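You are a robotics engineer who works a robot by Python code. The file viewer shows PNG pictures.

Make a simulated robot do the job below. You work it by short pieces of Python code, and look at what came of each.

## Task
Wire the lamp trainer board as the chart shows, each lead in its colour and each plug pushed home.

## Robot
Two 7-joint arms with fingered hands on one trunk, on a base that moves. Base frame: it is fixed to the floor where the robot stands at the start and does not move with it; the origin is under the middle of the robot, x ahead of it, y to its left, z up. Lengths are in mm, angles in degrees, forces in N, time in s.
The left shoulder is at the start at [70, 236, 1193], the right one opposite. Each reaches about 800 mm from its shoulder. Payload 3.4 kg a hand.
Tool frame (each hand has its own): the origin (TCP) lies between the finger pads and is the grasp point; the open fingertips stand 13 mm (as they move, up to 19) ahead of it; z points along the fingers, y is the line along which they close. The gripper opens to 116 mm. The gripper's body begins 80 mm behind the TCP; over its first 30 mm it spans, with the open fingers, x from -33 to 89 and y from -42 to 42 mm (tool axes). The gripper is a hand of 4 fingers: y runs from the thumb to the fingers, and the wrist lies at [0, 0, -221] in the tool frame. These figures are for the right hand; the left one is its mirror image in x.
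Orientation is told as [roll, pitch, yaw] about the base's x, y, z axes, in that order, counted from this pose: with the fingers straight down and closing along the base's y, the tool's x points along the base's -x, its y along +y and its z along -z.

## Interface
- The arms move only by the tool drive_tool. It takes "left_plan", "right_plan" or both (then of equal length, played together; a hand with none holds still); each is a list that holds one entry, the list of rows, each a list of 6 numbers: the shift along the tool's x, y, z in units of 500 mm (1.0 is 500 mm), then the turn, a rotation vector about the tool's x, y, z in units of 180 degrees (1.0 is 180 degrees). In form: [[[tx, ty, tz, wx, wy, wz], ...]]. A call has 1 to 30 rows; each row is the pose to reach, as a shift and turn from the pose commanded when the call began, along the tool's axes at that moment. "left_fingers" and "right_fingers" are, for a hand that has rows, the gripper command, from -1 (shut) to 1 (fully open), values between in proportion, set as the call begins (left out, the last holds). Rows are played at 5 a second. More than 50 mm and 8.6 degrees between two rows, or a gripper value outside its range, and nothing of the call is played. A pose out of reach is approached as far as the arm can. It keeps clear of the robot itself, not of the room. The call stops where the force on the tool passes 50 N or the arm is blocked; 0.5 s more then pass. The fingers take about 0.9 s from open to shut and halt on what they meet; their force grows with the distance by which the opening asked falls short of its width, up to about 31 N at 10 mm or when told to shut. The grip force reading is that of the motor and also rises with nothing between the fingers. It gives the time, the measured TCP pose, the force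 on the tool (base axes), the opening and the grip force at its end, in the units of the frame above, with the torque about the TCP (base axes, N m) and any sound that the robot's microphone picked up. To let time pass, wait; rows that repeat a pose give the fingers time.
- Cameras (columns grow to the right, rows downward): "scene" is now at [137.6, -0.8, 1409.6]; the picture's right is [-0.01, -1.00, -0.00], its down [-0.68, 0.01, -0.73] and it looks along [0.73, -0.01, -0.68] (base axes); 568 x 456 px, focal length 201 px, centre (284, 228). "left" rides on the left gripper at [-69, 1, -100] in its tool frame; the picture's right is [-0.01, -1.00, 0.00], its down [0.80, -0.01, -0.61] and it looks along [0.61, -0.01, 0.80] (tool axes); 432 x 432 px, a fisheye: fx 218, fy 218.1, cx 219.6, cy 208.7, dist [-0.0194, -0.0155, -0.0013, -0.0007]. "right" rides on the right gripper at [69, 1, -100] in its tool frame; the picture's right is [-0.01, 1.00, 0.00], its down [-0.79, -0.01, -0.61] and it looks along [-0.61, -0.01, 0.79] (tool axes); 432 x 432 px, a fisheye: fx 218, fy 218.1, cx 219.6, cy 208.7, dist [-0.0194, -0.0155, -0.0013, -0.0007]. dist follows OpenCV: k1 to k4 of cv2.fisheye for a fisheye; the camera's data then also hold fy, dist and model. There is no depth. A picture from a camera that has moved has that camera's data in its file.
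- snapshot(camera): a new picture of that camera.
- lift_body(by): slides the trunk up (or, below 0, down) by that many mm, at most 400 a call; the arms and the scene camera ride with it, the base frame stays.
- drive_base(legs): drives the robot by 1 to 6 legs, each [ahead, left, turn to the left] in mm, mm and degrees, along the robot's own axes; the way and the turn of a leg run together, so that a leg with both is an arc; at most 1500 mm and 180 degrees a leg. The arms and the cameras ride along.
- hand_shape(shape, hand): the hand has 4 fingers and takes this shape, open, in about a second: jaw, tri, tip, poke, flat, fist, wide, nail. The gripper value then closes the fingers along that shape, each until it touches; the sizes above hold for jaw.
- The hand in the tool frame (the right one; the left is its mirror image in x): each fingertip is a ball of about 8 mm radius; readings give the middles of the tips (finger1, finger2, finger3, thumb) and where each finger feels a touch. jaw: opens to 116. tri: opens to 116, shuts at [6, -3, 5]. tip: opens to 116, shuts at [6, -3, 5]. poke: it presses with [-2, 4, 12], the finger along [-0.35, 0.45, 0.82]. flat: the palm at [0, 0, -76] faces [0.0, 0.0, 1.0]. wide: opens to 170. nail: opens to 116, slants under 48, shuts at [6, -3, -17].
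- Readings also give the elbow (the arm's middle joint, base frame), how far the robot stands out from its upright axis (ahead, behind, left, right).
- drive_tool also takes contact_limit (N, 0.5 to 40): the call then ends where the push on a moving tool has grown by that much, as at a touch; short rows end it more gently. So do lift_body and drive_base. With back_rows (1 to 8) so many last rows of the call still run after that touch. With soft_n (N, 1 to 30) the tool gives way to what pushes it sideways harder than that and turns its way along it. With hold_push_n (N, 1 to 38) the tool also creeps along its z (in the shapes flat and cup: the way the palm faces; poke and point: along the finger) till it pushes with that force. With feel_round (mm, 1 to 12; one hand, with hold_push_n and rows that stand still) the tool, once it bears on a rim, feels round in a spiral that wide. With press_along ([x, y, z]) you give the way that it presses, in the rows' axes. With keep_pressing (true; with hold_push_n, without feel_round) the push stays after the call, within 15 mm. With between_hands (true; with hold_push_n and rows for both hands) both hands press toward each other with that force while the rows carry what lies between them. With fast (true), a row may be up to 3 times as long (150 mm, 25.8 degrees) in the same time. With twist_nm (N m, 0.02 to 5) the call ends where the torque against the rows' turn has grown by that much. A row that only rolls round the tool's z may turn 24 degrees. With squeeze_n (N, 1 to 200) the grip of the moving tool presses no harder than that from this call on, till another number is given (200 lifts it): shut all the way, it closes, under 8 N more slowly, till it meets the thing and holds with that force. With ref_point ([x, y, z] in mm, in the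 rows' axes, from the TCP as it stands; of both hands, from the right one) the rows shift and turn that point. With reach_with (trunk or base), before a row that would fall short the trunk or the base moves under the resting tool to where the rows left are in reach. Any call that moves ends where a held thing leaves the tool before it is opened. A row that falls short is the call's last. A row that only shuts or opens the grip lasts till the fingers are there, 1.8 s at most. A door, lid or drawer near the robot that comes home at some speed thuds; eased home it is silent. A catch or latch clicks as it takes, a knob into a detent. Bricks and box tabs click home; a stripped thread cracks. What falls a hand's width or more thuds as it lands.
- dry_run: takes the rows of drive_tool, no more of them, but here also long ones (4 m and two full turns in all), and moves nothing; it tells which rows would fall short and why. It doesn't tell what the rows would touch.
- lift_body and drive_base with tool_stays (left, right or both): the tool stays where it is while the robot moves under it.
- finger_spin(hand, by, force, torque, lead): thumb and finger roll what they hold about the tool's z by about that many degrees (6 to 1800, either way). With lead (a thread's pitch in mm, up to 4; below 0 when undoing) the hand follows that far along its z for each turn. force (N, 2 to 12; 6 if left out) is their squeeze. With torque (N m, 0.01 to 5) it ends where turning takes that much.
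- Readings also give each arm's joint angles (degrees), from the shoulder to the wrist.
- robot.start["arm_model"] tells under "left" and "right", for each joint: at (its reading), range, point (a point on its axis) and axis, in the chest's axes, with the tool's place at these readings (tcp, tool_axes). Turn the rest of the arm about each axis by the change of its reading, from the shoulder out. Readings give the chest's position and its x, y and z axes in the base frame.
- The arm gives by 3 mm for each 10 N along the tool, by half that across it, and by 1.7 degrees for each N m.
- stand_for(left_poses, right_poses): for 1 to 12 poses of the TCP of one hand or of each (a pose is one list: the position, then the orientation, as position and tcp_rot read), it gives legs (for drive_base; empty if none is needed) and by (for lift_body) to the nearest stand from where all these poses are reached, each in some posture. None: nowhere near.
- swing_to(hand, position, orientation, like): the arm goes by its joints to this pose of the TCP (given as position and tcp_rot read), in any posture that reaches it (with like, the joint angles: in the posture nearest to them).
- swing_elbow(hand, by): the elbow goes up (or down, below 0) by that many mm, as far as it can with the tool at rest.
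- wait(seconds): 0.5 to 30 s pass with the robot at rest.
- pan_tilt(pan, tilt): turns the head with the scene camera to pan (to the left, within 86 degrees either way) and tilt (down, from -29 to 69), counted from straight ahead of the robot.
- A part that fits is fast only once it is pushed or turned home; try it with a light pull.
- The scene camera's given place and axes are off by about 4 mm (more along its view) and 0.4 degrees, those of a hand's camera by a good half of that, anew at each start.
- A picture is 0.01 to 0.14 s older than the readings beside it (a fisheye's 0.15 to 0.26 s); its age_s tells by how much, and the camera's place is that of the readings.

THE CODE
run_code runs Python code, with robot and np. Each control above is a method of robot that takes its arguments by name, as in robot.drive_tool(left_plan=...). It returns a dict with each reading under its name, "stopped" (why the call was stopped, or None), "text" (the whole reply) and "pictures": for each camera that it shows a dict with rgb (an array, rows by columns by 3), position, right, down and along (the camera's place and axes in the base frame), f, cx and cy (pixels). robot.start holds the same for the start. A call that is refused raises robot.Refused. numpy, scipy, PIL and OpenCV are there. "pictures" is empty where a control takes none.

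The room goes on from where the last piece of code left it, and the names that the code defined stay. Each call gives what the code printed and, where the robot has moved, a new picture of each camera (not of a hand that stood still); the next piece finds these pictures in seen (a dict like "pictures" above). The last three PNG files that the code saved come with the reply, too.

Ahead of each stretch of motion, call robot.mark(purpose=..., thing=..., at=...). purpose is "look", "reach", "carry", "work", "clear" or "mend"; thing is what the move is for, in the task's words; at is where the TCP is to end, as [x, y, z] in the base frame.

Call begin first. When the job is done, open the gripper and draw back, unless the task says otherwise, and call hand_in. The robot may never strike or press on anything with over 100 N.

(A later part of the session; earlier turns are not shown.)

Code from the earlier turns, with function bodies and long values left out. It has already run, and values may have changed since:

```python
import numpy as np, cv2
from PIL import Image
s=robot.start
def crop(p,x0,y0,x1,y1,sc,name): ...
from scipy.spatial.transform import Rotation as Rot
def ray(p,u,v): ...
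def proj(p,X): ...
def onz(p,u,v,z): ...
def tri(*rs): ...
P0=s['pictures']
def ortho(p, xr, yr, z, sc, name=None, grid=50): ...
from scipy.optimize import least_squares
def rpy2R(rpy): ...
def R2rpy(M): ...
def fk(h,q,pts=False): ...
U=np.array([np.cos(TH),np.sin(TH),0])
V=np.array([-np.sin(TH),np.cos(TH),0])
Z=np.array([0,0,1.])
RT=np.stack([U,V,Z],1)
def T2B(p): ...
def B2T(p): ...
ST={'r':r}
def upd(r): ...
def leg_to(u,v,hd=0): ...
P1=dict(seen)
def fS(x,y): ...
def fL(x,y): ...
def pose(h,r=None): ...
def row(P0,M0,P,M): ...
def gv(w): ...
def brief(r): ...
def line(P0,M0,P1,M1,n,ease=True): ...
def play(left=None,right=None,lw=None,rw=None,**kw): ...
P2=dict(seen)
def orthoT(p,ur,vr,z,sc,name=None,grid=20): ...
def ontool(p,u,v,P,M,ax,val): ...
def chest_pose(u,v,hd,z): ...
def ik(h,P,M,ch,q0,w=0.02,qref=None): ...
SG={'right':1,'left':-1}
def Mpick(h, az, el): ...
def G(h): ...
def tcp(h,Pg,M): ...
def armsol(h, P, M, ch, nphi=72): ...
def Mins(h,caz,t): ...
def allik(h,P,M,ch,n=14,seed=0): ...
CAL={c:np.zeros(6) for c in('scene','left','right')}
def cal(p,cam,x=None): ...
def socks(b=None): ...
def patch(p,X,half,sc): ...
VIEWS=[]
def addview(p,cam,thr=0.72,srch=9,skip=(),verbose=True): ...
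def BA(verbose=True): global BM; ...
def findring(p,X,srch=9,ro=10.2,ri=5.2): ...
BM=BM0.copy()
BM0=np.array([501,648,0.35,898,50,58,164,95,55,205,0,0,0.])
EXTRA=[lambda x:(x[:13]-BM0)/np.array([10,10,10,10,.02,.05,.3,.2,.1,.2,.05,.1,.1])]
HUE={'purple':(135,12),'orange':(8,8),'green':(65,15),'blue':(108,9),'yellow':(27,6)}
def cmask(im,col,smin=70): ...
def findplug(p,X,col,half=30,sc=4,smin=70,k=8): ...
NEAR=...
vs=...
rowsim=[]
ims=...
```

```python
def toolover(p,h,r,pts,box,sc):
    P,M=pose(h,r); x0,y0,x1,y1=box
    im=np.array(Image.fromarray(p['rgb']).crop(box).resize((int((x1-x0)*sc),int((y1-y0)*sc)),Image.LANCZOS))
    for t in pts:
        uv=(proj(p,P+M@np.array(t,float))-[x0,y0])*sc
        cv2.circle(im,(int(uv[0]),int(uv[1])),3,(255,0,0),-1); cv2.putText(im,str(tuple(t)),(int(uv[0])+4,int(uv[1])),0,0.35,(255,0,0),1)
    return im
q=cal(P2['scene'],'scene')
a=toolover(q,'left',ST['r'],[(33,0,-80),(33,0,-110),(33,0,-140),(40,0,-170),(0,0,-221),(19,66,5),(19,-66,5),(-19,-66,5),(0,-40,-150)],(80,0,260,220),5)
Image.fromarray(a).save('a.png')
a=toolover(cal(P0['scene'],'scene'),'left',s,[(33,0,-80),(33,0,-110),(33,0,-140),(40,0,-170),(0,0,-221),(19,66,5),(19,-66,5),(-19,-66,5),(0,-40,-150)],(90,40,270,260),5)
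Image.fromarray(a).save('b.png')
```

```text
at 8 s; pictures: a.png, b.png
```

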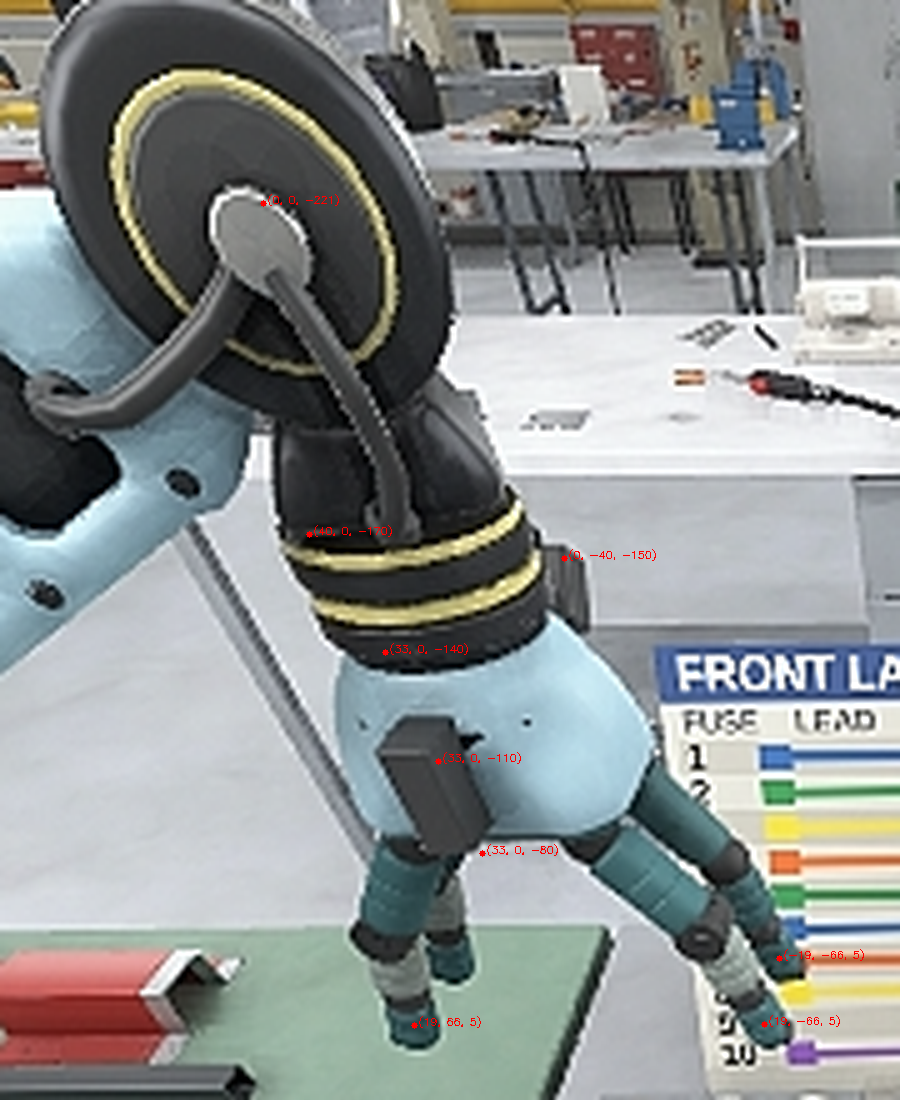

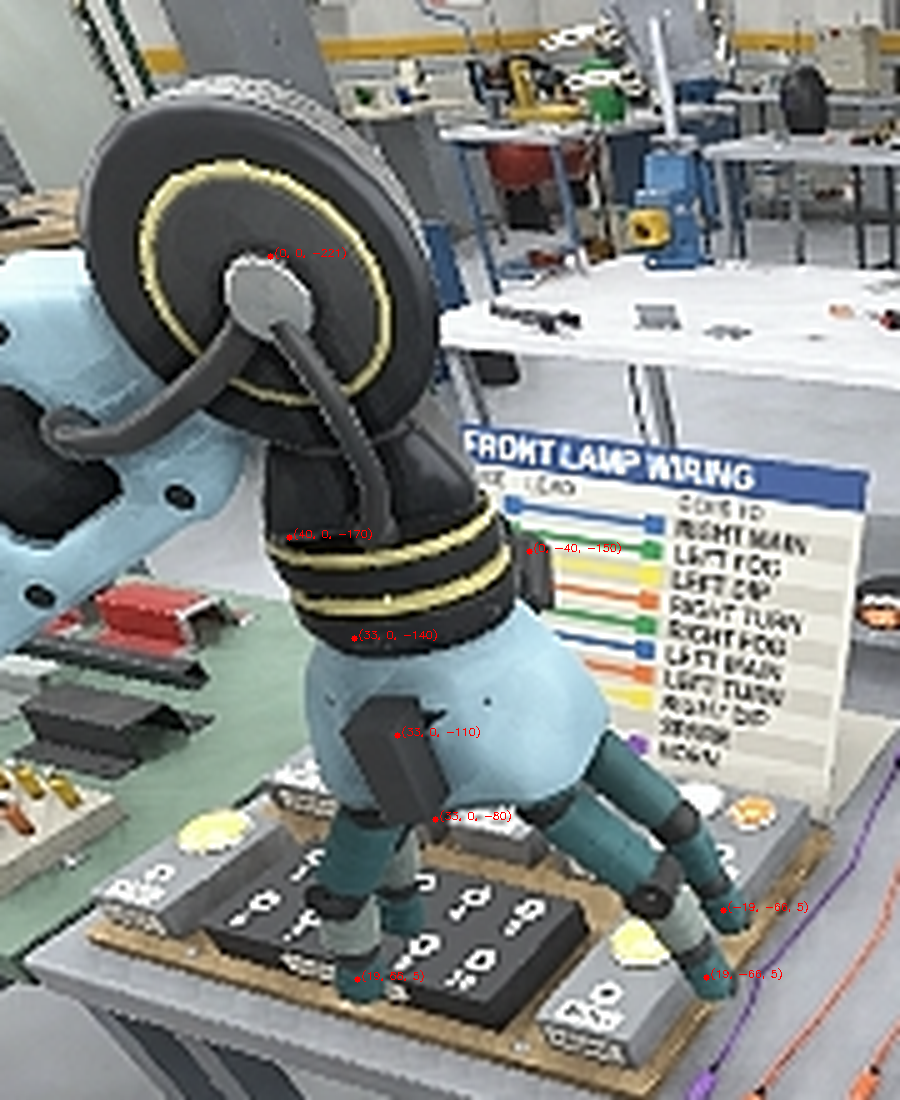

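```python
ZT=848.3; EL=13
def chk(bu,bv,hd,near,far,azn,azf,cz=1193):
    ch=chest_pose(bu,bv,hd,cz)
    Mn=Mpick('left',azn,EL);Mf=Mpick('right',azf,EL)
    dn,on=armsol('left',tcp('left',T2B([*near,ZT+8]),Mn),Mn,ch)
    df,of=armsol('right',tcp('right',T2B([*far,ZT+8]),Mf),Mf,ch)
    print(bu,bv,hd,'near d%.0f'%dn,[int(b) for p,b,E in on if p in(45,90,135)],'far d%.0f'%df,[int(b) for p,b,E in of if p in(45,90,135)])
for st in[(260,200,-12),(260,150,-12),(270,170,-15),(250,170,-15),(270,200,-20)]: chk(*st,(487,126),(901,40),167,-12)
lg=leg_to(265,170,-15); print(lg)
robot.mark(purpose="reach",thing="blue lead",at=list(T2B([901,40,870])))
r=upd(robot.drive_base(legs=[lg])); brief(r); print(r['robot x, y, heading'],B2T(r['chest position']))
```

```text
260 200 -12 near d540 [124, 111, 106] far d509 [47, 57, 59]
260 150 -12 near d510 [126, 109, 100] far d524 [51, 60, 59]
270 170 -15 near d505 [123, 105, 97] far d520 [49, 58, 59]
250 170 -15 near d517 [125, 109, 101] far d536 [46, 54, 54]
270 200 -20 near d506 [120, 103, 95] far d529 [43, 52, 53]
[162.15952126889985, -423.70837492231306, -13.900000000000004]
t 10.7 stopped None
left T [ 719.6  224.1 1139.2] zdir [-0.0, 0.0, -1.0] F [0.5, -0.1, 0.4] w 116.2 g 0.1 q [95.6, 42.9, -66.3, 105.9, -77.6, 115.1, -23.4]
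right T [ 580.7 -138.5 1111.6] zdir [-0.0, 0.0, -1.0] F [-1.3, -0.6, -0.2] w 36.0 g 0.0 q [105.7, 61.6, -80.4, 120.2, 108.8, -106.0, -28.1]
[309.5, 69.2, -34.1] [ 272.5  171.4 1194.5]
at 11 s; pictures: scene, right, left
```

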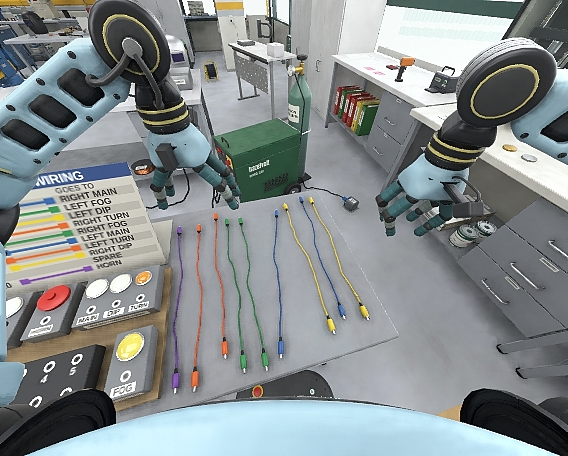

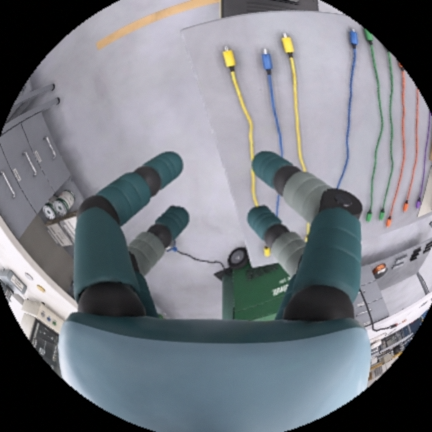

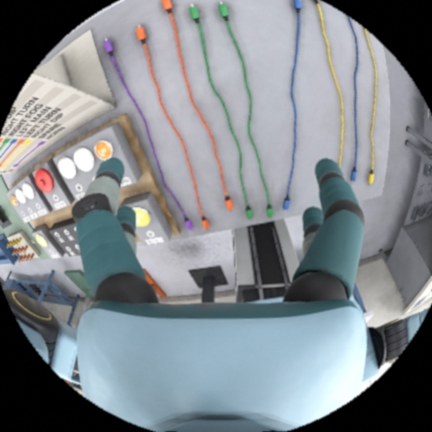

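```python
P3=dict(seen)
addview(P3['scene'],'scene',0.75,8);addview(P3['left'],'left',0.75,8)
so=BA()
FAR={'P':('purple',912,382),'OA':('orange',903,317),'OB':('orange',948,258),'GA':('green',910,219),'GB':('green',903,173),'BA':('blue',907,39),'YA':('yellow',933,-3),'BB':('blue',950,-66),'YB':('yellow',935,-108)}
vs=[cal(P0['scene'],'scene'),cal(P3['scene'],'scene'),cal(P3['left'],'left'),cal(P3['right'],'right'),cal(P0['right'],'right')]
rowsim=[]
for k,(col,u_,v_) in FAR.items():
    ims=[];o=[]
    for q in vs:
        X,a,im=findplug(q,T2B([u_,v_,855.3]),col); ims.append(cv2.resize(im,(120,120)))
        o.append(None if X is None else (*np.round(B2T(X)[:2]).astype(int).tolist(),round(a)))
    print(k,o); rowsim.append(np.vstack(ims))
Image.fromarray(np.hstack(rowsim)).save('a.png')
def chest_now(r=None):
    r=r or ST['r']; return np.array(r['chest position']),np.array(r['chest axes']).T
print(r['chest axes']); 
for h in('left','right'):
    p_,m_=fk(h,r[h+'_joint angles']); C,Rc=chest_now(); print(C+Rc@p_,C+Rc.T@p_,r[h+'_position'])
```

```text
scene 7 ['4', '5', 'RM', 'RD', 'RT', 'H', 'RF']
left 4 ['LM', 'RM', 'H', 'RF']
rms 0.3057397162578503 BM [501.18, 648.28, 0.25, 899.49, 50.0, 57.99, 163.88, 95.04, 55.01, 205.1, 0.0, 0.0, 0.01]
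scene [-2.54, 2.8, 0.54, -0.36, -0.03, 0.12]
left [1.17, 0.21, -5.43, 0.02, -0.1, 0.2]
right [2.12, -1.79, 0.42, -0.26, -0.28, -0.26]
sd [1.74, 1.54, 0.1, 2.17]
P [(912, 383, 7), (913, 384, 9), (907, 381, 6), (912, 383, 30), (909, 381, 14)]
OA [(905, 317, 10), (906, 318, 5), (900, 315, 1), (906, 317, 25), (903, 315, 13)]
OB [(949, 258, 6), (948, 259, 4), (941, 256, 5), (947, 257, 20), (945, 256, 11)]
GA [(911, 220, 0), (911, 220, 0), (905, 217, 0), (909, 218, 12), (907, 217, 7)]
GB [(902, 172, 2), (902, 172, 1), (896, 170, -1), (901, 171, 10), (901, 170, 6)]
BA [(906, 38, -8), (906, 38, -12), (898, 37, -21), None, (904, 36, -8)]
YA [(930, -2, -1), (931, -3, -5), None, None, (930, -6, 3)]
BB [None, (955, -74, -9), None, None, (953, -77, -2)]
YB [None, (938, -110, -13), None, (938, -112, -2), (936, -112, -2)]
[[0.829, -0.5593, -0.0028], [0.5593, 0.829, 0.0011], [0.0017, -0.0025, 1.0]]
[ 751.2  -24.9 1140.2] [ 567.5  441.  1141.5] [753.2, -26.3, 1139.2]
[ 501.3 -320.8 1112.3] [ 748.4   98.6 1114.8] [502.3, -322.6, 1111.6]
at 11 s; pictures: a.png
```

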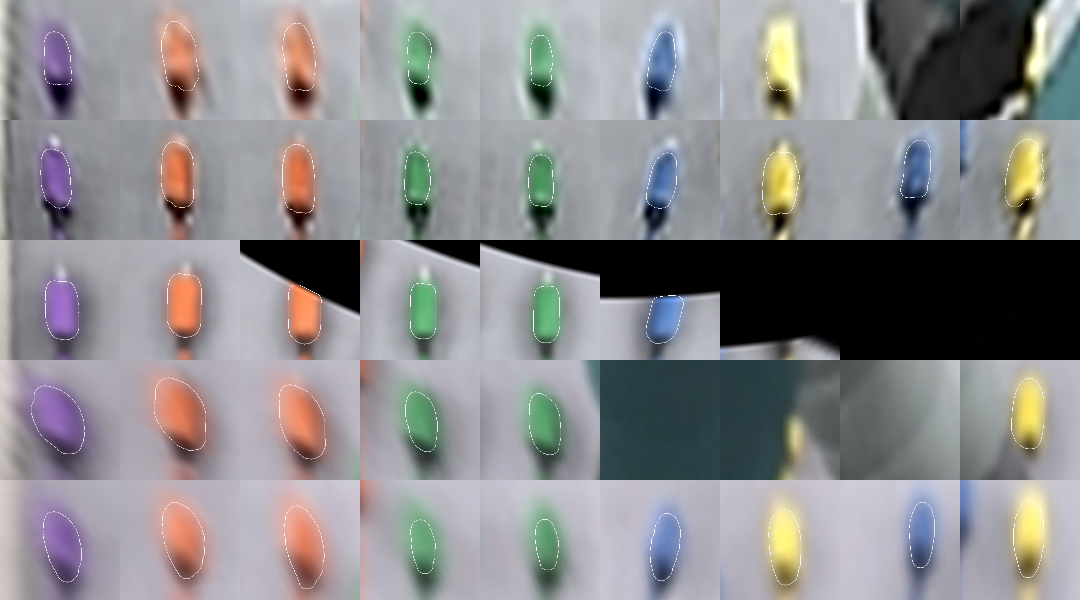

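```python
def dry(left=None,right=None):
    a={}
    for h,pl in(('left',left),('right',right)):
        if pl is None: continue
        P0_,M0=pose(h); a[h+'_plan']=[[row(P0_,M0,P,M) for P,M in pl]]
    try: r=robot.dry_run(**a); print(r['text'])
    except robot.Refused as e: print('refused',e)
def jpath(h,q0,q1,n,ch=None):
    C,Rc=ch or chest_now(); out=[]
    for t in np.arange(1,n+1)/n:
        p_,m_=fk(h,np.array(q0)+(np.array(q1)-q0)*t); out.append((C+Rc@p_,Rc@m_))
    return out
def steps(h,pl):
    P,M=pose(h); a=[];b=[]
    for p_,m_ in pl:
        a.append(np.linalg.norm(p_-P)); b.append(np.degrees(Rot.from_matrix(M.T@m_).magnitude())); P,M=p_,m_
    return max(a),max(b)
Mf=Mpick('right',-12,EL); Pf=tcp('right',T2B([890,40,ZT+60]),Mf)
sol=allik('right',Pf,Mf,chest_now(),n=20); print(sol)
P,M=pose('right'); print('angle',np.degrees(Rot.from_matrix(M.T@Mf).magnitude()))
pl=line(P,M,Pf,Mf,26); print(steps('right',pl)); dry(right=pl)
q0=np.array(ST['r']['right_joint angles'])
for q1 in sol:
    pl=jpath('right',q0,q1,30); print(q1,steps('right',pl)); print([B2T(p_).round().tolist() for p_,m_ in pl[4::5]]); dry(right=pl)
```

```text
[array([ 50.6,   9.1, -80.4,  78.8, 153.3,  64.9,  -0.2]), array([  94.5,   -7.6, -139.2,   78.8, -164. ,   69.1,   45.7]), array([  59.7,    9.7,  -92. ,   78.8,  -19.2,  -68.1, -172. ]), array([ 42. ,   6.8, -69.3,  78.8, -33.8, -60.9, 172. ])]
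angle 177.82172243407013
(np.float64(19.263735384153254), np.float64(8.53900396758964))
every row is in reach
right fingertips at the last pose, as now bent (base frame): [[848.0, -283.0, 945.0], [840.0, -278.0, 908.0], [867.0, -234.0, 908.0], [875.0, -238.0, 945.0]]
[ 50.6   9.1 -80.4  78.8 153.3  64.9  -0.2] (np.float64(30.32250279375973), np.float64(6.757441616781975))
[[644.0, -10.0, 1095.0], [710.0, 91.0, 1113.0], [789.0, 140.0, 1133.0], [868.0, 133.0, 1115.0], [913.0, 90.0, 1041.0], [889.0, 40.0, 928.0]]
every row is in reach
right fingertips at the last pose, as now bent (base frame): [[848.0, -283.0, 945.0], [840.0, -278.0, 908.0], [867.0, -234.0, 908.0], [875.0, -238.0, 945.0]]
[  94.5   -7.6 -139.2   78.8 -164.    69.1   45.7] (np.float64(43.0563274169475), np.float64(11.584570563458747))
[[779.0, -135.0, 1118.0], [886.0, -38.0, 1175.0], [856.0, 131.0, 1126.0], [777.0, 179.0, 946.0], [799.0, 72.0, 834.0], [889.0, 40.0, 928.0]]
right hand would fall short: row 30 (row 30: the arm would meet the robot's body; short by 29.0 mm and 290.0 degrees; another posture of the arm reaches the last pose; with reach_with the robot looks for a place from which the rows are in reach)
right fingertips at the last pose, as now bent (base frame): [[848.0, -283.0, 945.0], [840.0, -278.0, 908.0], [867.0, -234.0, 908.0], [875.0, -238.0, 945.0]]
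[  59.7    9.7  -92.    78.8  -19.2  -68.1 -172. ] (np.float64(19.769758832613086), np.float64(7.291735135490834))
[[666.0, -147.0, 1071.0], [743.0, -150.0, 1030.0], [807.0, -138.0, 994.0], [855.0, -104.0, 965.0], [884.0, -44.0, 943.0], [889.0, 40.0, 928.0]]
right hand would fall short: row 30 (row 30: the arm would meet the robot's body; short by 15.0 mm and 293.0 degrees; another posture of the arm reaches the last pose; with reach_with the robot looks for a place from which the rows are in reach)
right fingertips at the last pose, as now bent (base frame): [[848.0, -283.0, 945.0], [840.0, -278.0, 908.0], [867.0, -234.0, 908.0], [875.0, -238.0, 945.0]]
[ 42.    6.8 -69.3  78.8 -33.8 -60.9 172. ] (np.float64(21.6171473074245), np.float64(8.006339534121757))
[[678.0, -141.0, 1075.0], [764.0, -134.0, 1039.0], [831.0, -114.0, 1007.0], [875.0, -78.0, 977.0], [894.0, -27.0, 951.0], [889.0, 40.0, 928.0]]
every row is in reach
right fingertips at the last pose, as now bent (base frame): [[848.0, -283.0, 945.0], [840.0, -278.0, 908.0], [867.0, -234.0, 908.0], [875.0, -238.0, 945.0]]
at 11 s; pictures: scene
```

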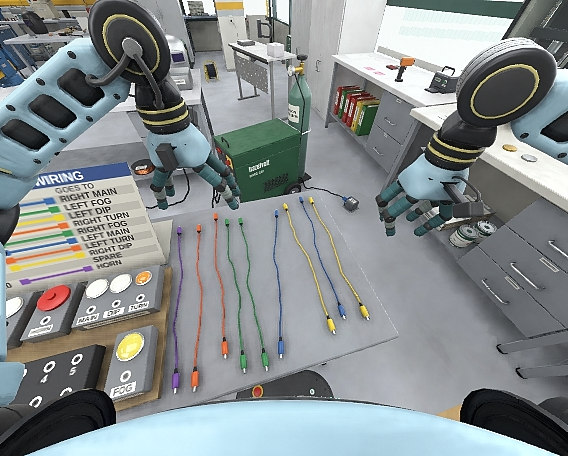

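```python
def hspheres(h,w=30):
    sg=SG[h]; S_=[]
    for x in(-19,19):
        for sy in(-1,1):
            y=w/2+8
            S_+=[((x,sy*y,5),8),((x,sy*(y+10),-18),9),((x,sy*(y+22),-43),11),((x,sy*30,-76),12)]
    S_+=[((0,0,-100),35),((0,0,-150),40),((0,0,-185),42),((0,0,-221),50),((sg*72,0,-100),22)]
    return np.array([a for a,b in S_],float),np.array([b for a,b in S_],float)
def minz(h,pl):
    c,rad=hspheres(h); return [round(float(((P+c@M.T)[:,2]-rad).min()-ZT)) for P,M in pl]
P,M=pose('right')
pl=line(P,M,Pf,Mf,27); print(minz('right',pl),steps('right',pl),[np.round(B2T(m[:,2]),2).tolist() for p_,m in pl[::5]])
if min(minz('right',pl))>25:
    robot.mark(purpose="reach",thing="far plug of the blue lead",at=list(Pf))
    r=play(right=pl,rw=30)
```

```text
[245, 240, 233, 226, 218, 210, 201, 191, 181, 171, 161, 152, 142, 132, 123, 114, 106, 98, 91, 84, 78, 72, 67, 62, 58, 55, 52] (np.float64(18.567147423205288), np.float64(8.23022857986271)) [[0.01, 0.04, -1.0], [0.14, 0.3, -0.94], [0.43, 0.49, -0.75], [0.77, 0.42, -0.48], [0.95, 0.12, -0.29], [0.96, -0.16, -0.23]]
t 17.4 stopped None
left T [ 720.2  226.5 1138.9] zdir [-0.0, 0.0, -1.0] F [0.4, -0.3, -0.3] w 116.2 g 0.0 q [95.6, 43.0, -66.3, 106.0, -77.6, 115.1, -23.3]
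right T [890.5  41.5 928. ] zdir [0.95, -0.2, -0.22] F [0.0, -0.1, -0.2] w 29.5 g 0.1 q [29.8, 0.5, -53.2, 79.6, -44.0, -53.4, 160.0]
at 17 s; pictures: scene, right
```

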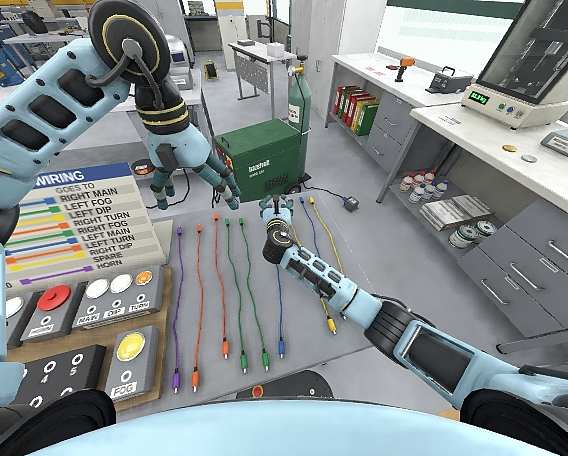

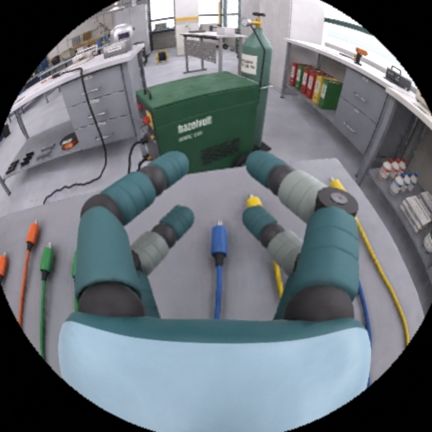

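```python
P4=dict(seen)
RB,LB,LP,LR=7.,26.,10.,9.
def cylpts(C,a,s0,s1,rad,n=20):
    e1=np.cross(a,[0.3,0.5,0.81]);e1/=np.linalg.norm(e1);e2=np.cross(a,e1);t=np.arange(n)*2*np.pi/n
    ring=rad*(np.cos(t)[:,None]*e1+np.sin(t)[:,None]*e2)
    return np.vstack([C+a*s0+ring,C+a*s1+ring])
def zoom(q,X,half,sc):
    uv=proj(q,X); x0=int(round(uv[0]))-half;y0=int(round(uv[1]))-half
    im=np.array(Image.fromarray(q['rgb']).crop((x0,y0,x0+2*half,y0+2*half)).resize((2*half*sc,2*half*sc),Image.BICUBIC))
    return im,(lambda W:(proj(q,W)-[x0,y0])*sc-0.5)
def hull(pr,pts): return cv2.convexHull((pr(pts)*16).astype(np.int32))
def drawplug(im,pr,C,a,col=(255,255,255)):
    for s0,s1,rad in((-LB/2,LB/2,RB),(LB/2,LB/2+LP,2.3),(-LB/2-LR,-LB/2,3.5)):
        cv2.polylines(im,[hull(pr,cylpts(C,a,s0,s1,rad))],True,col,1,cv2.LINE_AA,4)
def drawball(im,pr,q,X,rad=8,col=(255,0,0)):
    d=X-q['position'];d/=np.linalg.norm(d); cv2.polylines(im,[hull(pr,cylpts(X,d,0,0,rad))],True,col,1,cv2.LINE_AA,4)
def azv(az): return T2B([np.cos(np.radians(az)),np.sin(np.radians(az)),0])
def showpick(h,p,C,a,name='a.png',half=70,sc=6):
    q=cal(p,h); P,M=pose(h); im,pr=zoom(q,C,half,sc); drawplug(im,pr,C,a)
    for t in ST['r'][h+'_fingertips']: drawball(im,pr,q,P+M@np.array(t))
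    Image.fromarray(im).save(name); return im
showpick('right',P4['right'],T2B([902,38,ZT+7]),azv(-12),half=100,sc=5)
crop(P4['right'],195,210,245,275,14,'b.png')
print(ST['r']['right_fingertips'])
```

```text
[[18.7, 22.5, 5.1], [-18.1, 23.1, 4.7], [-18.6, -23.2, 5.1], [18.9, -23.1, 5.0]]
at 17 s; pictures: a.png, b.png
```

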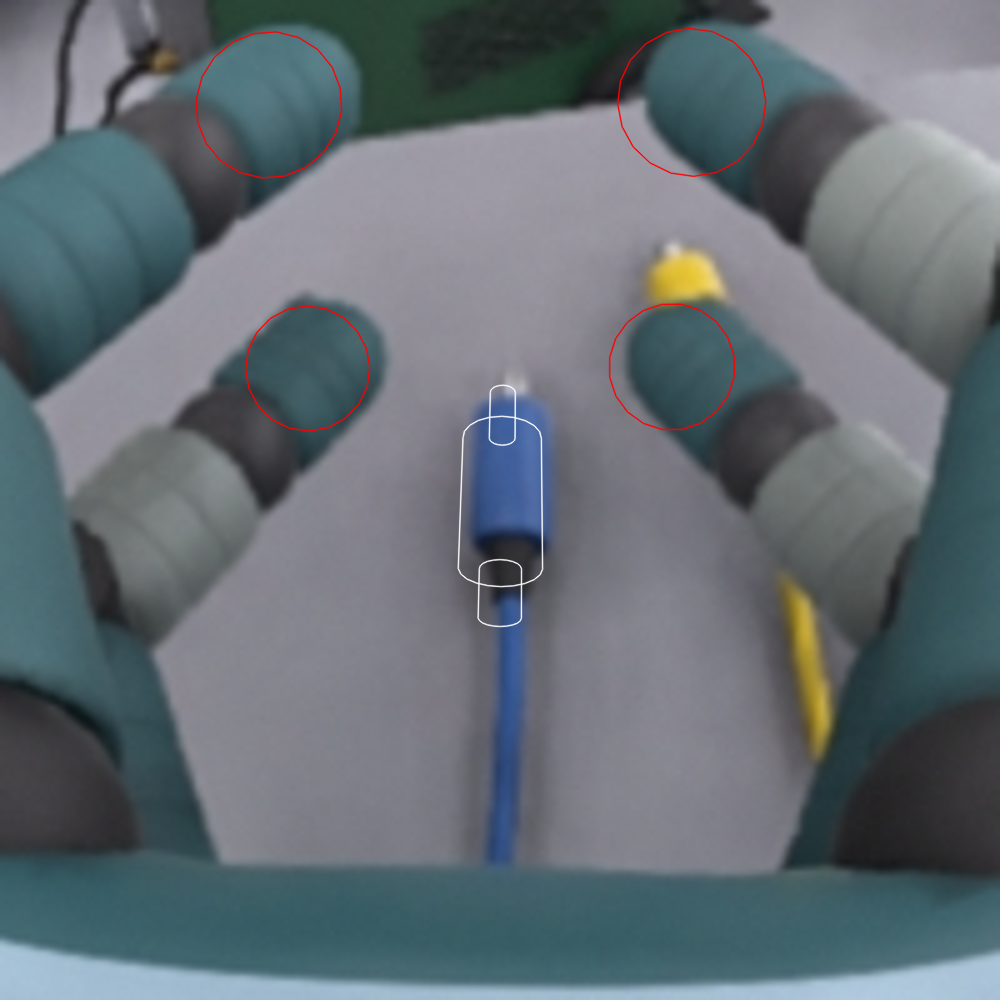

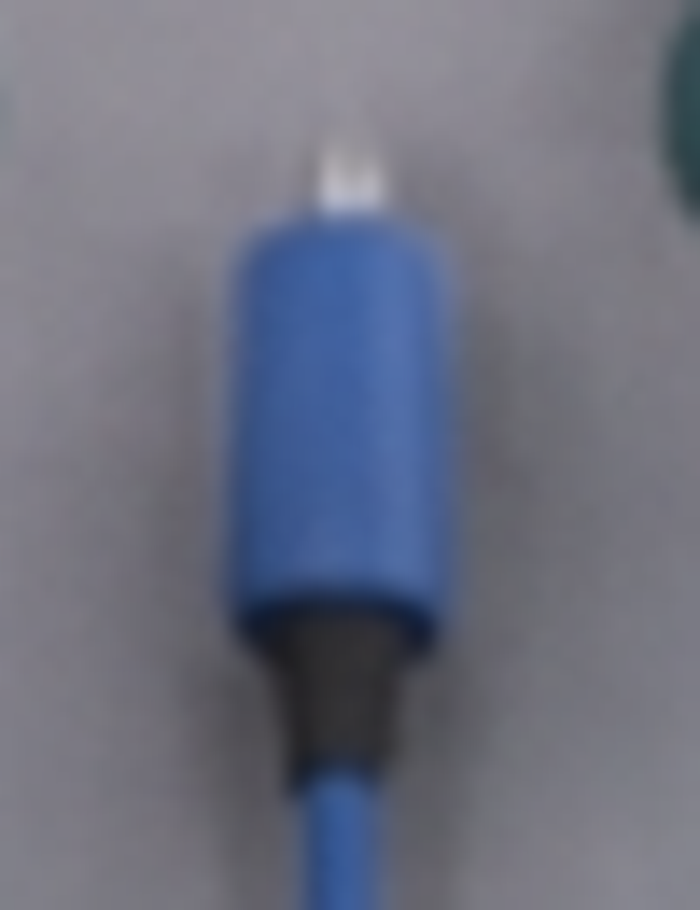

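```python
q=cal(P4['right'],'right'); uv=proj(q,T2B([902,38,ZT+7])); o_=np.round(uv)-100
TIPOBS=[]
def addtips(cam,p,r,tips,uvs,sig=(0.6,1.2)):
    P,M=pose(cam,r); TIPOBS.append((cam,{k:v for k,v in p.items() if k!='rgb'},np.array([P+M@np.array(t,float) for t in tips]),np.array(uvs,float),np.array(sig)))
addtips('right',P4['right'],ST['r'],[(19,-23,5),(19,23,5),(-19,-23,5),(-19,23,5)],o_+np.array([(284,99),(719,96),(322,360),(691,361)])/5)
def tipres(x):
    o=[]
    for cam,p,W,uvs,sig in TIPOBS:
        ci=('scene','left','right').index(cam); o.append(((proj(cal(p,cam,x[13+6*ci:19+6*ci]),W)-uvs)/sig).ravel())
    return np.concatenate(o)
EXTRA=EXTRA[:1]+[tipres]
# left camera: overlay on open tips
q=cal(P3['left'],'left'); P,M=pose('left',dict(left_position=[753.2,-26.3,1139.2],left_tcp_rot=ST['r']['left_tcp_rot']))
im,pr=zoom(q,P+M@np.array([0,0,5]),150,4)
for t in ST['r']['left_fingertips']: drawball(im,pr,q,P+M@np.array(t))
Image.fromarray(im).save('b.png')
so=BA()
from scipy.optimize import minimize
def softmask(im,col):
    f=im.astype(np.float32); s_=f.sum(2)+30
    R_,G_,B_=f[...,0],f[...,1],f[...,2]
    v={'blue':(B_-R_*0.5-G_*0.5)-np.maximum(0,G_-R_-0.55*(B_-R_))*3,'green':G_-np.maximum(R_,B_),'yellow':np.minimum(R_,G_)-B_,'orange':R_-G_,'purple':np.minimum(R_,B_)-G_}[col]/s_
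    return v
def fitplug(q,col,par2pose,x0,half=45,sc=5,occl=None,pri=None):
    C,a=par2pose(x0); im,pr=zoom(q,C,half,sc); v=softmask(im,col)
    m=np.zeros(v.shape,np.uint8); cv2.fillConvexPoly(m,hull(pr,cylpts(C,a,-LB/2,LB/2,RB+4)),1,8,4)
    hi=np.percentile(v[m>0],85); lo=np.median(v); 
    wgt=np.clip((v-lo)/(hi-lo),0,1)-0.5
    if occl is not None: wgt=wgt*(1-occl(im,pr))
    def f(x):
        C,a=par2pose(x); m=np.zeros(v.shape,np.uint8); cv2.fillConvexPoly(m,hull(pr,cylpts(C,a,-LB/2,LB/2,RB)),255,cv2.LINE_AA,4)
        return -(m*wgt).sum()/255+(0 if pri is None else pri(x))
    best=None
    for k in range(3):
        xx=np.array(x0,float) if best is None else best.x
        so=minimize(f,xx,method='Nelder-Mead',options=dict(initial_simplex=np.vstack([xx,xx+np.eye(len(xx))*(3 if k<2 else -2)]),xatol=0.03,fatol=0.5))
        if best is None or so.fun<best.fun: best=so
    C,a=par2pose(best.x); im=im.copy(); drawplug(im,pr,C,a)
    return best.x,im
def fittable(h,p,col,u_,v_,az,name='a.png'):
    x,im=fitplug(cal(p,h),col,lambda x:(T2B([x[0],x[1],ZT+7]),azv(x[2])),[u_,v_,az],sc=8)
    if name: Image.fromarray(im).save(name)
    print('plug',np.round(x,1)); return x
fittable('right',P4['right'],'blue',905,38,-12)
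```

```text
rms 0.33759329990541065 BM [502.5, 646.39, 0.24, 898.84, 50.0, 57.99, 163.86, 95.05, 55.01, 205.1, 0.0, 0.0, 0.01]
scene [-0.96, 2.06, 1.9, -0.38, -0.0, 0.12]
left [2.91, -1.01, -5.62, 0.07, -0.11, 0.22]
right [0.02, -1.05, 1.98, -0.23, -0.26, -0.25]
sd [0.98, 0.58, 0.1, 1.06]
plug [907.3  37.1 -11.7]
at 17 s; pictures: b.png, a.png
```

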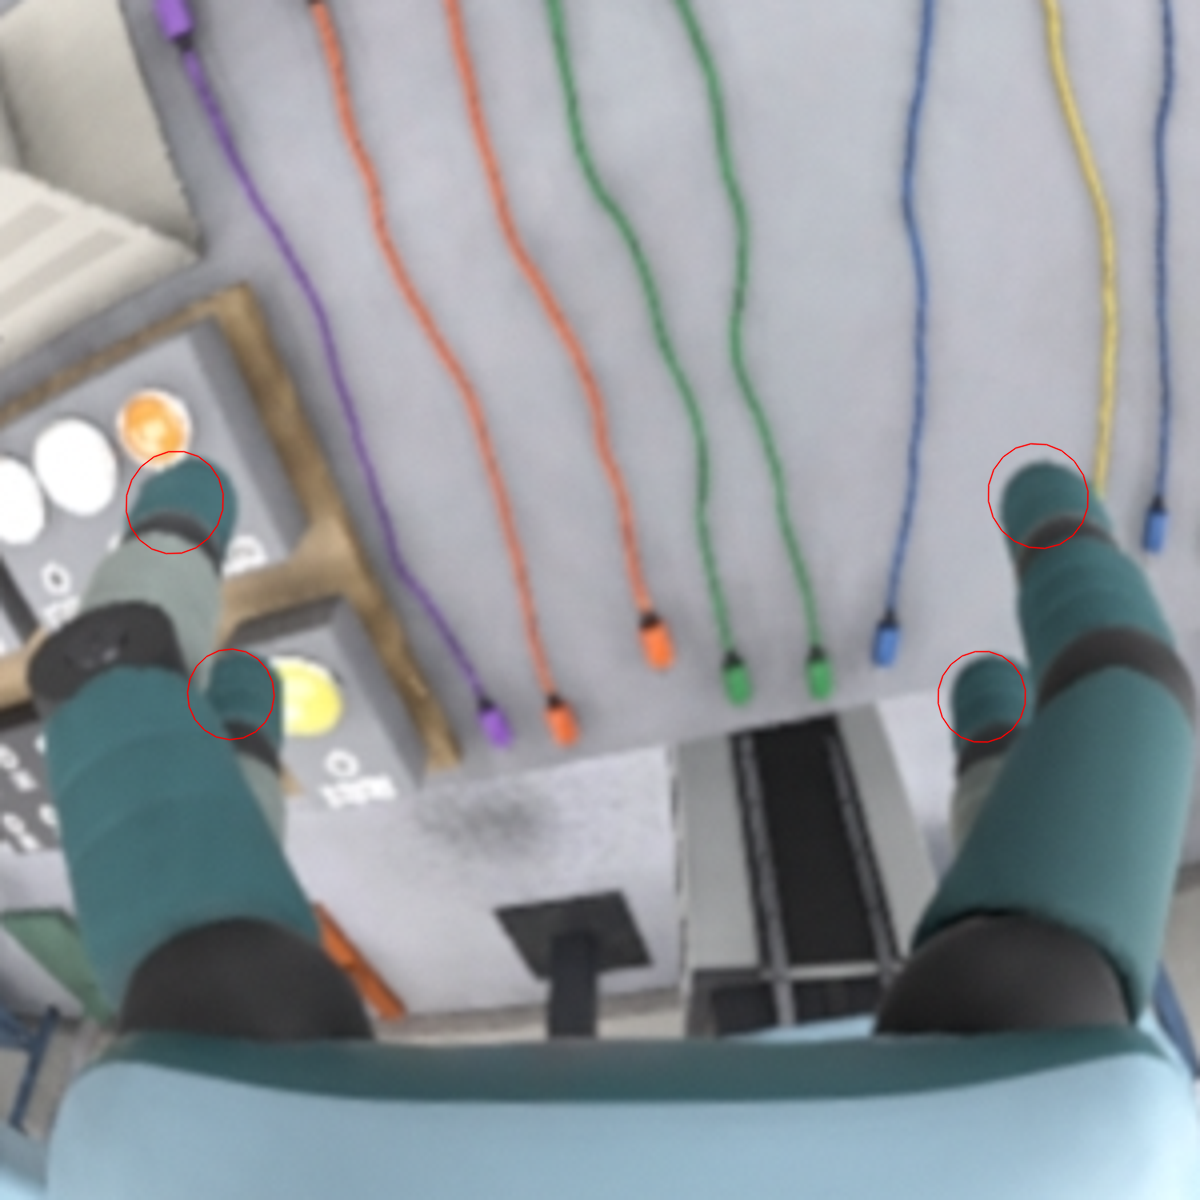

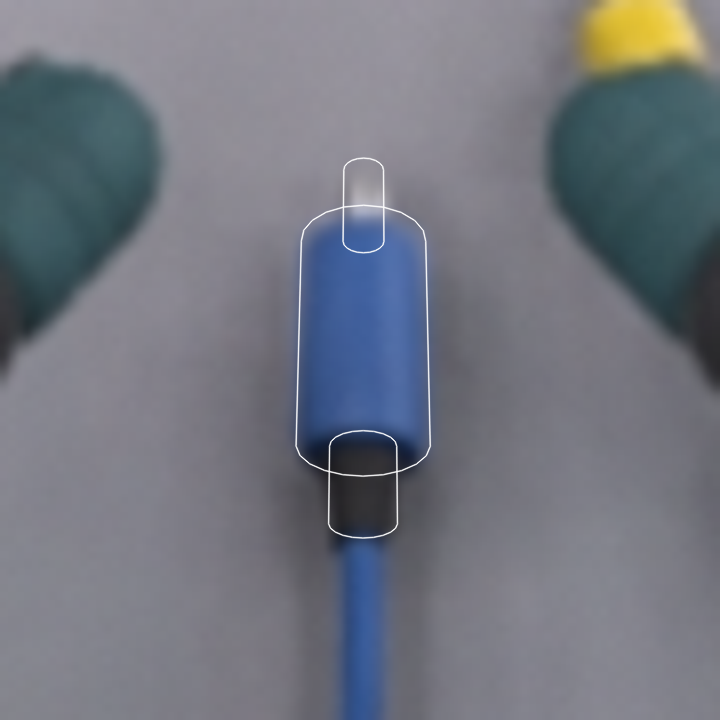

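```python
BACK=6.0
def gripP(h,u_,v_,az,hz,el=None):
    M=Mpick(h,az,EL if el is None else el); return tcp(h,T2B([u_,v_,ZT+8+hz])-azv(az)*BACK,M),M
P,M=pose('right'); P1_,M1_=gripP('right',906.5,37.2,-12,9)
robot.mark(purpose="reach",thing="far plug of the blue lead",at=list(P1_-Z*9))
r=play(right=line(P,M,P1_,M1_,4))
P,M=pose('right'); P2_,M1_=gripP('right',906.5,37.2,-12,-4)
r=play(right=line(P,M,P2_,M1_,7,False),contact_limit=3)
P,M=pose('right'); print('ball bottom',B2T(P+M@G('right'))-[0,0,8]); print(r['text'])
```

```text
t 18.7 stopped None
left T [ 720.2  226.5 1138.9] zdir [-0.0, 0.0, -1.0] F [0.7, 0.5, -0.2] w 116.2 g 0.0 q [95.6, 42.9, -66.3, 106.0, -77.6, 115.1, -23.3]
right T [900.   37.2 883.9] zdir [0.95, -0.2, -0.22] F [0.5, -0.4, -0.4] w 29.5 g 0.0 q [25.5, -5.3, -45.9, 69.0, -55.8, -43.5, 165.0]
t 20.8 stopped stopped in row 7 (right hand): the force on the tool changed by as much as was asked; the commanded pose now lies on the row's line, as far along as the tool got
left T [ 720.3  226.5 1138.8] zdir [-0.0, 0.0, -1.0] F [-0.1, 0.9, -0.3] w 116.2 g 0.1 q [95.6, 42.9, -66.3, 105.9, -77.6, 115.1, -23.4]
right T [899.7  40.  876.8] zdir [0.95, -0.2, -0.23] F [-0.3, -0.6, 2.0] w 29.4 g 0.0 q [25.5, -6.0, -46.0, 67.0, -57.7, -43.2, 167.4]
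  | right_touch: [-, [-24.9, 22.2, 5.4], [-25.9, -22.6, 5.7], -]
ball bottom [900.3  40.  849.2]
clock: 20.8
left_position: [754.7, -24.3, 1138.8]
left_tcp_rot: [0.0, 0.1, -33.9]
left_wrist_force: [-0.1, 0.9, -0.3]
left_ft_torque: [0.0, -0.01, -0.02]
left_gripper_width: 116.2
left_grasp_force: 0.1
left_shape: jaw
left_fingertips: [[-18.6, 65.9, 5.3], [19.2, 65.7, 4.9], [19.3, -66.2, 5.1], [-20.1, -65.9, 4.8]]
left_joint angles: [95.6, 42.9, -66.3, 105.9, -77.6, 115.1, -23.4]
left_elbow: [772.3, 249.6, 1226.9]
right_position: [862.4, -259.6, 876.8]
right_tcp_rot: [-1.4, 76.9, 147.2]
right_wrist_force: [-0.3, -0.6, 2.0]
right_ft_torque: [0.01, 0.0, 0.01]
right_gripper_width: 29.4
right_grasp_force: 0.0
right_shape: tip
right_fingertips: [[18.7, 22.5, 5.1], [-18.1, 23.1, 4.7], [-18.6, -23.2, 5.1], [18.9, -23.1, 5.0]]
right_touch: [-, [-24.9, 22.2, 5.4], [-25.9, -22.6, 5.7], -]
right_joint angles: [25.5, -6.0, -46.0, 67.0, -57.7, -43.2, 167.4]
right_elbow: [373.9, -194.7, 961.2]
right joints allow a turn about the tool's z of: [0.0, -360.0]
trunk travel left (down, up): [-701.0, 239.0]
robot x, y, heading: [309.5, 69.2, -34.1]
stands out: [666.0, 263.0, 477.0, 295.0]
chest position: [314.5, 73.7, 1194.5]
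chest axes: [[0.8291, -0.5591, -0.0026], [0.5591, 0.8291, -0.001], [0.0027, -0.0006, 1.0]]
head pan, tilt: [0.0, 50.0]
stopped in row 7 (right hand): the force on the tool changed by as much as was asked; the commanded pose now lies on the row's line, as far along as the tool got
at 21 s; pictures: scene, right
```

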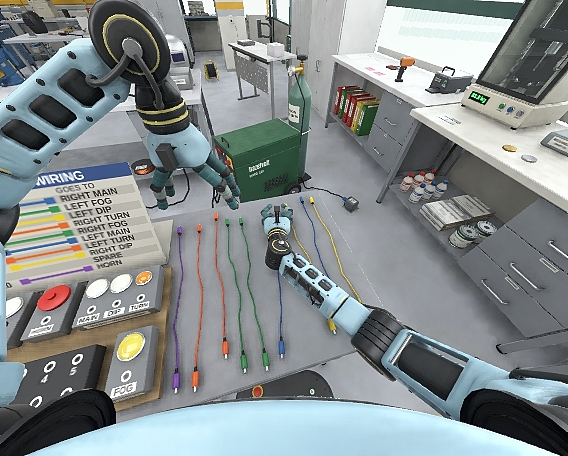

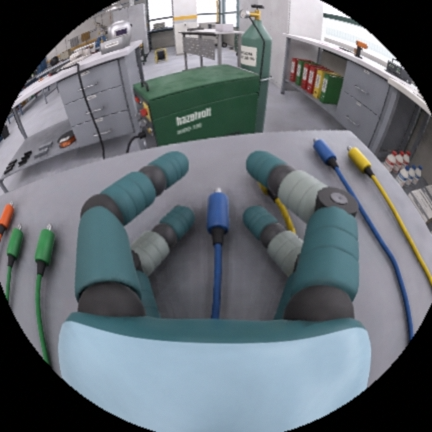

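```python
P5=dict(seen); ZT=849.4
x=fittable('right',P5['right'],'blue',906,38,-12)
P,M=pose('right'); print('grip',B2T(P+M@G('right')), 'back',(T2B([x[0],x[1],0])-(P+M@G('right')))@azv(-12))
showpick('right',P5['right'],T2B([x[0],x[1],ZT+7]),azv(x[2]),'b.png',half=75,sc=7)
```

```text
plug [905.   39.9 -12.8]
grip [900.3  40.  857.2] back 4.64938259616133
at 21 s; pictures: a.png, b.png
```

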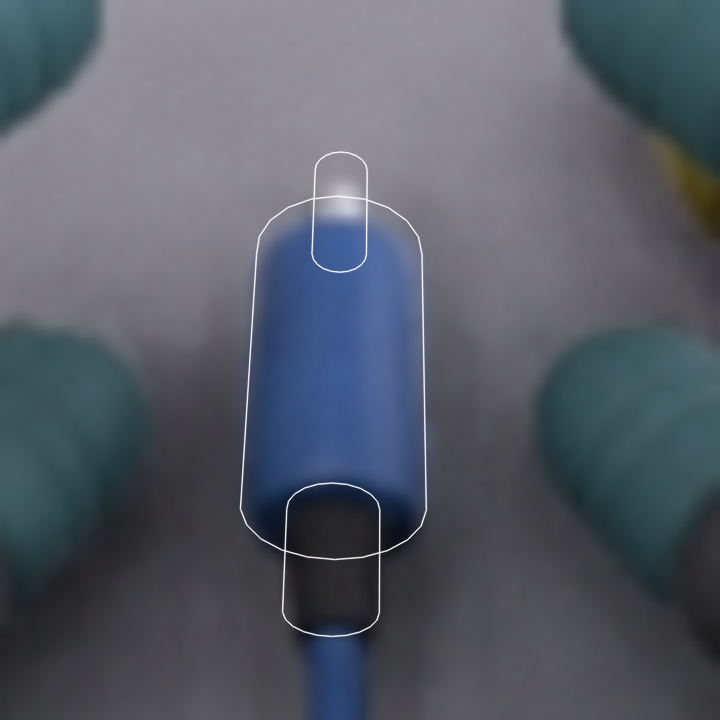

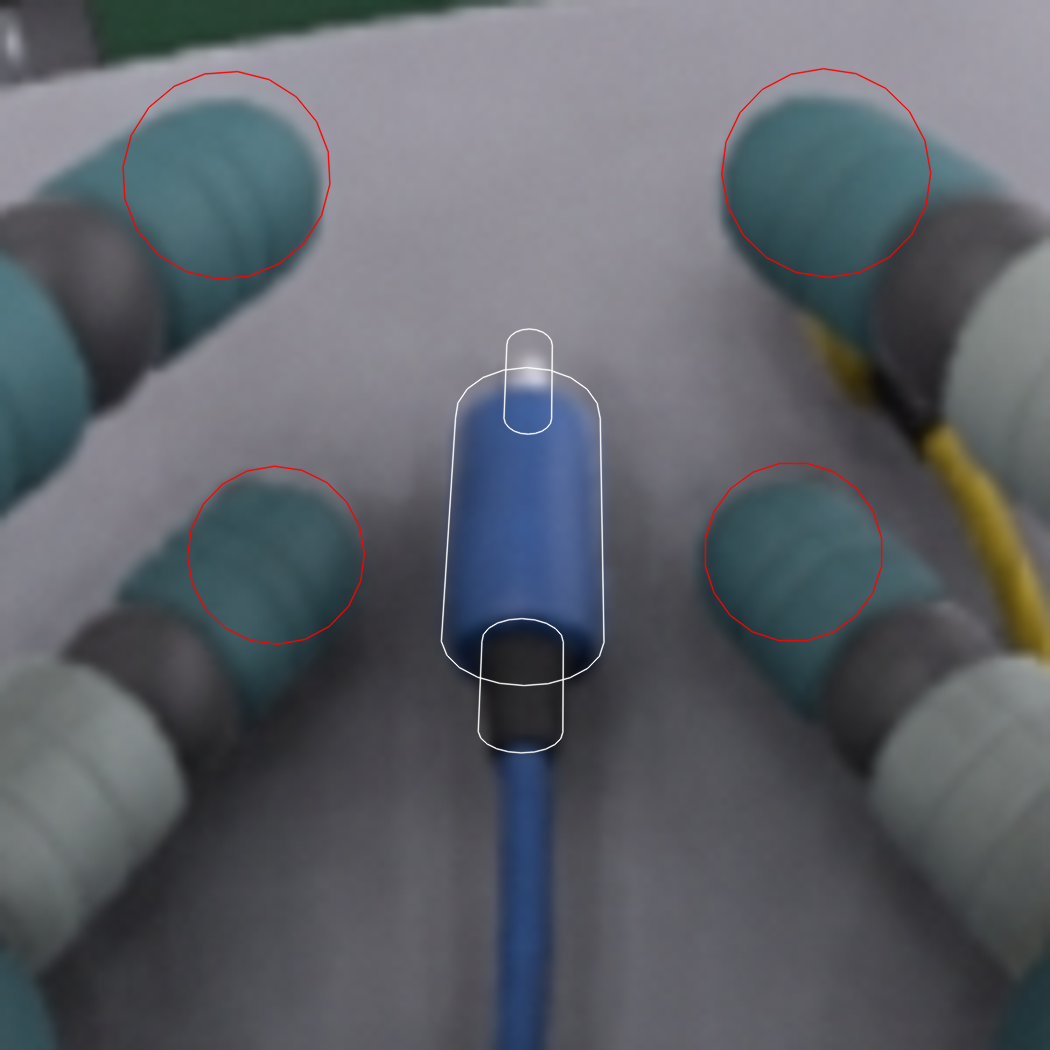

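```python
def camtool(p,P,M): return np.round(M.T@(p['position']-P),1),np.round(M.T@p['along'],4).tolist(),np.round(M.T@p['right'],4).tolist()
P,M=pose('right'); print(camtool(P5['right'],P,M))
print(camtool(P0['right'],*pose('right',s)))
print(camtool(P0['left'],*pose('left',s)))
cam,p_,W,uvs,sig=TIPOBS[0]; print(W,uvs,proj(cal(p_,cam),W)); print(p_)
pp=robot.snapshot(camera='right'); print(type(pp),pp.keys()); print(camtool(pp['pictures']['right'],*pose('right',pp)) if 'right_position' in pp else camtool(pp['pictures']['right'],P,M))
print(np.abs(P4['right']['rgb'][330:420,100:340].astype(int)-P5['right']['rgb'][330:420,100:340]).mean())
Image.fromarray(np.hstack([P4['right']['rgb'][140:260,130:310],P5['right']['rgb'][140:260,130:310]])).resize((1440,480),Image.BICUBIC).save('a.png')
```

```text
(array([  68. ,    1.4, -101.5]), [-0.6064, -0.0046, 0.7952], [-0.0092, 0.9999, -0.0012])
(array([  69.7,    0.5, -101.1]), [-0.6071, -0.0086, 0.7945], [-0.0107, 1.0, 0.0026])
(array([-70.1,  -1. , -98.4]), [0.6068, -0.0053, 0.7949], [-0.0081, -1.0, -0.0005])
[[ 874.  -240.1  945.2]
 [ 850.2 -279.5  945.6]
 [ 866.6 -236.   908.2]
 [ 842.8 -275.3  908.5]] [[173.8 165.8]
 [260.8 165.2]
 [181.4 218. ]
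 [255.2 218.2]] [[174.1 164.9]
 [260.6 164.4]
 [181.6 219.4]
 [254.7 219.2]]
{'position': array([ 782.8, -213.8, 1018.3]), 'right': array([-0.5, -0.9, -0. ]), 'down': array([-0.7,  0.4, -0.6]), 'along': array([ 0.5, -0.3, -0.8]), 'f': 218.0, 'cx': 219.6, 'cy': 208.7, 'fy': 218.1, 'dist': array([-0., -0., -0., -0.]), 'model': 'fisheye', 'age_s': 0.196}
<class 'dict'> dict_keys(['stopped', 'text', 'taken', 'pictures'])
(array([  68. ,    1.4, -101.5]), [-0.6064, -0.0046, 0.7952], [-0.0092, 0.9999, -0.0012])
3.7863734567901233
at 21 s; pictures: a.png
```

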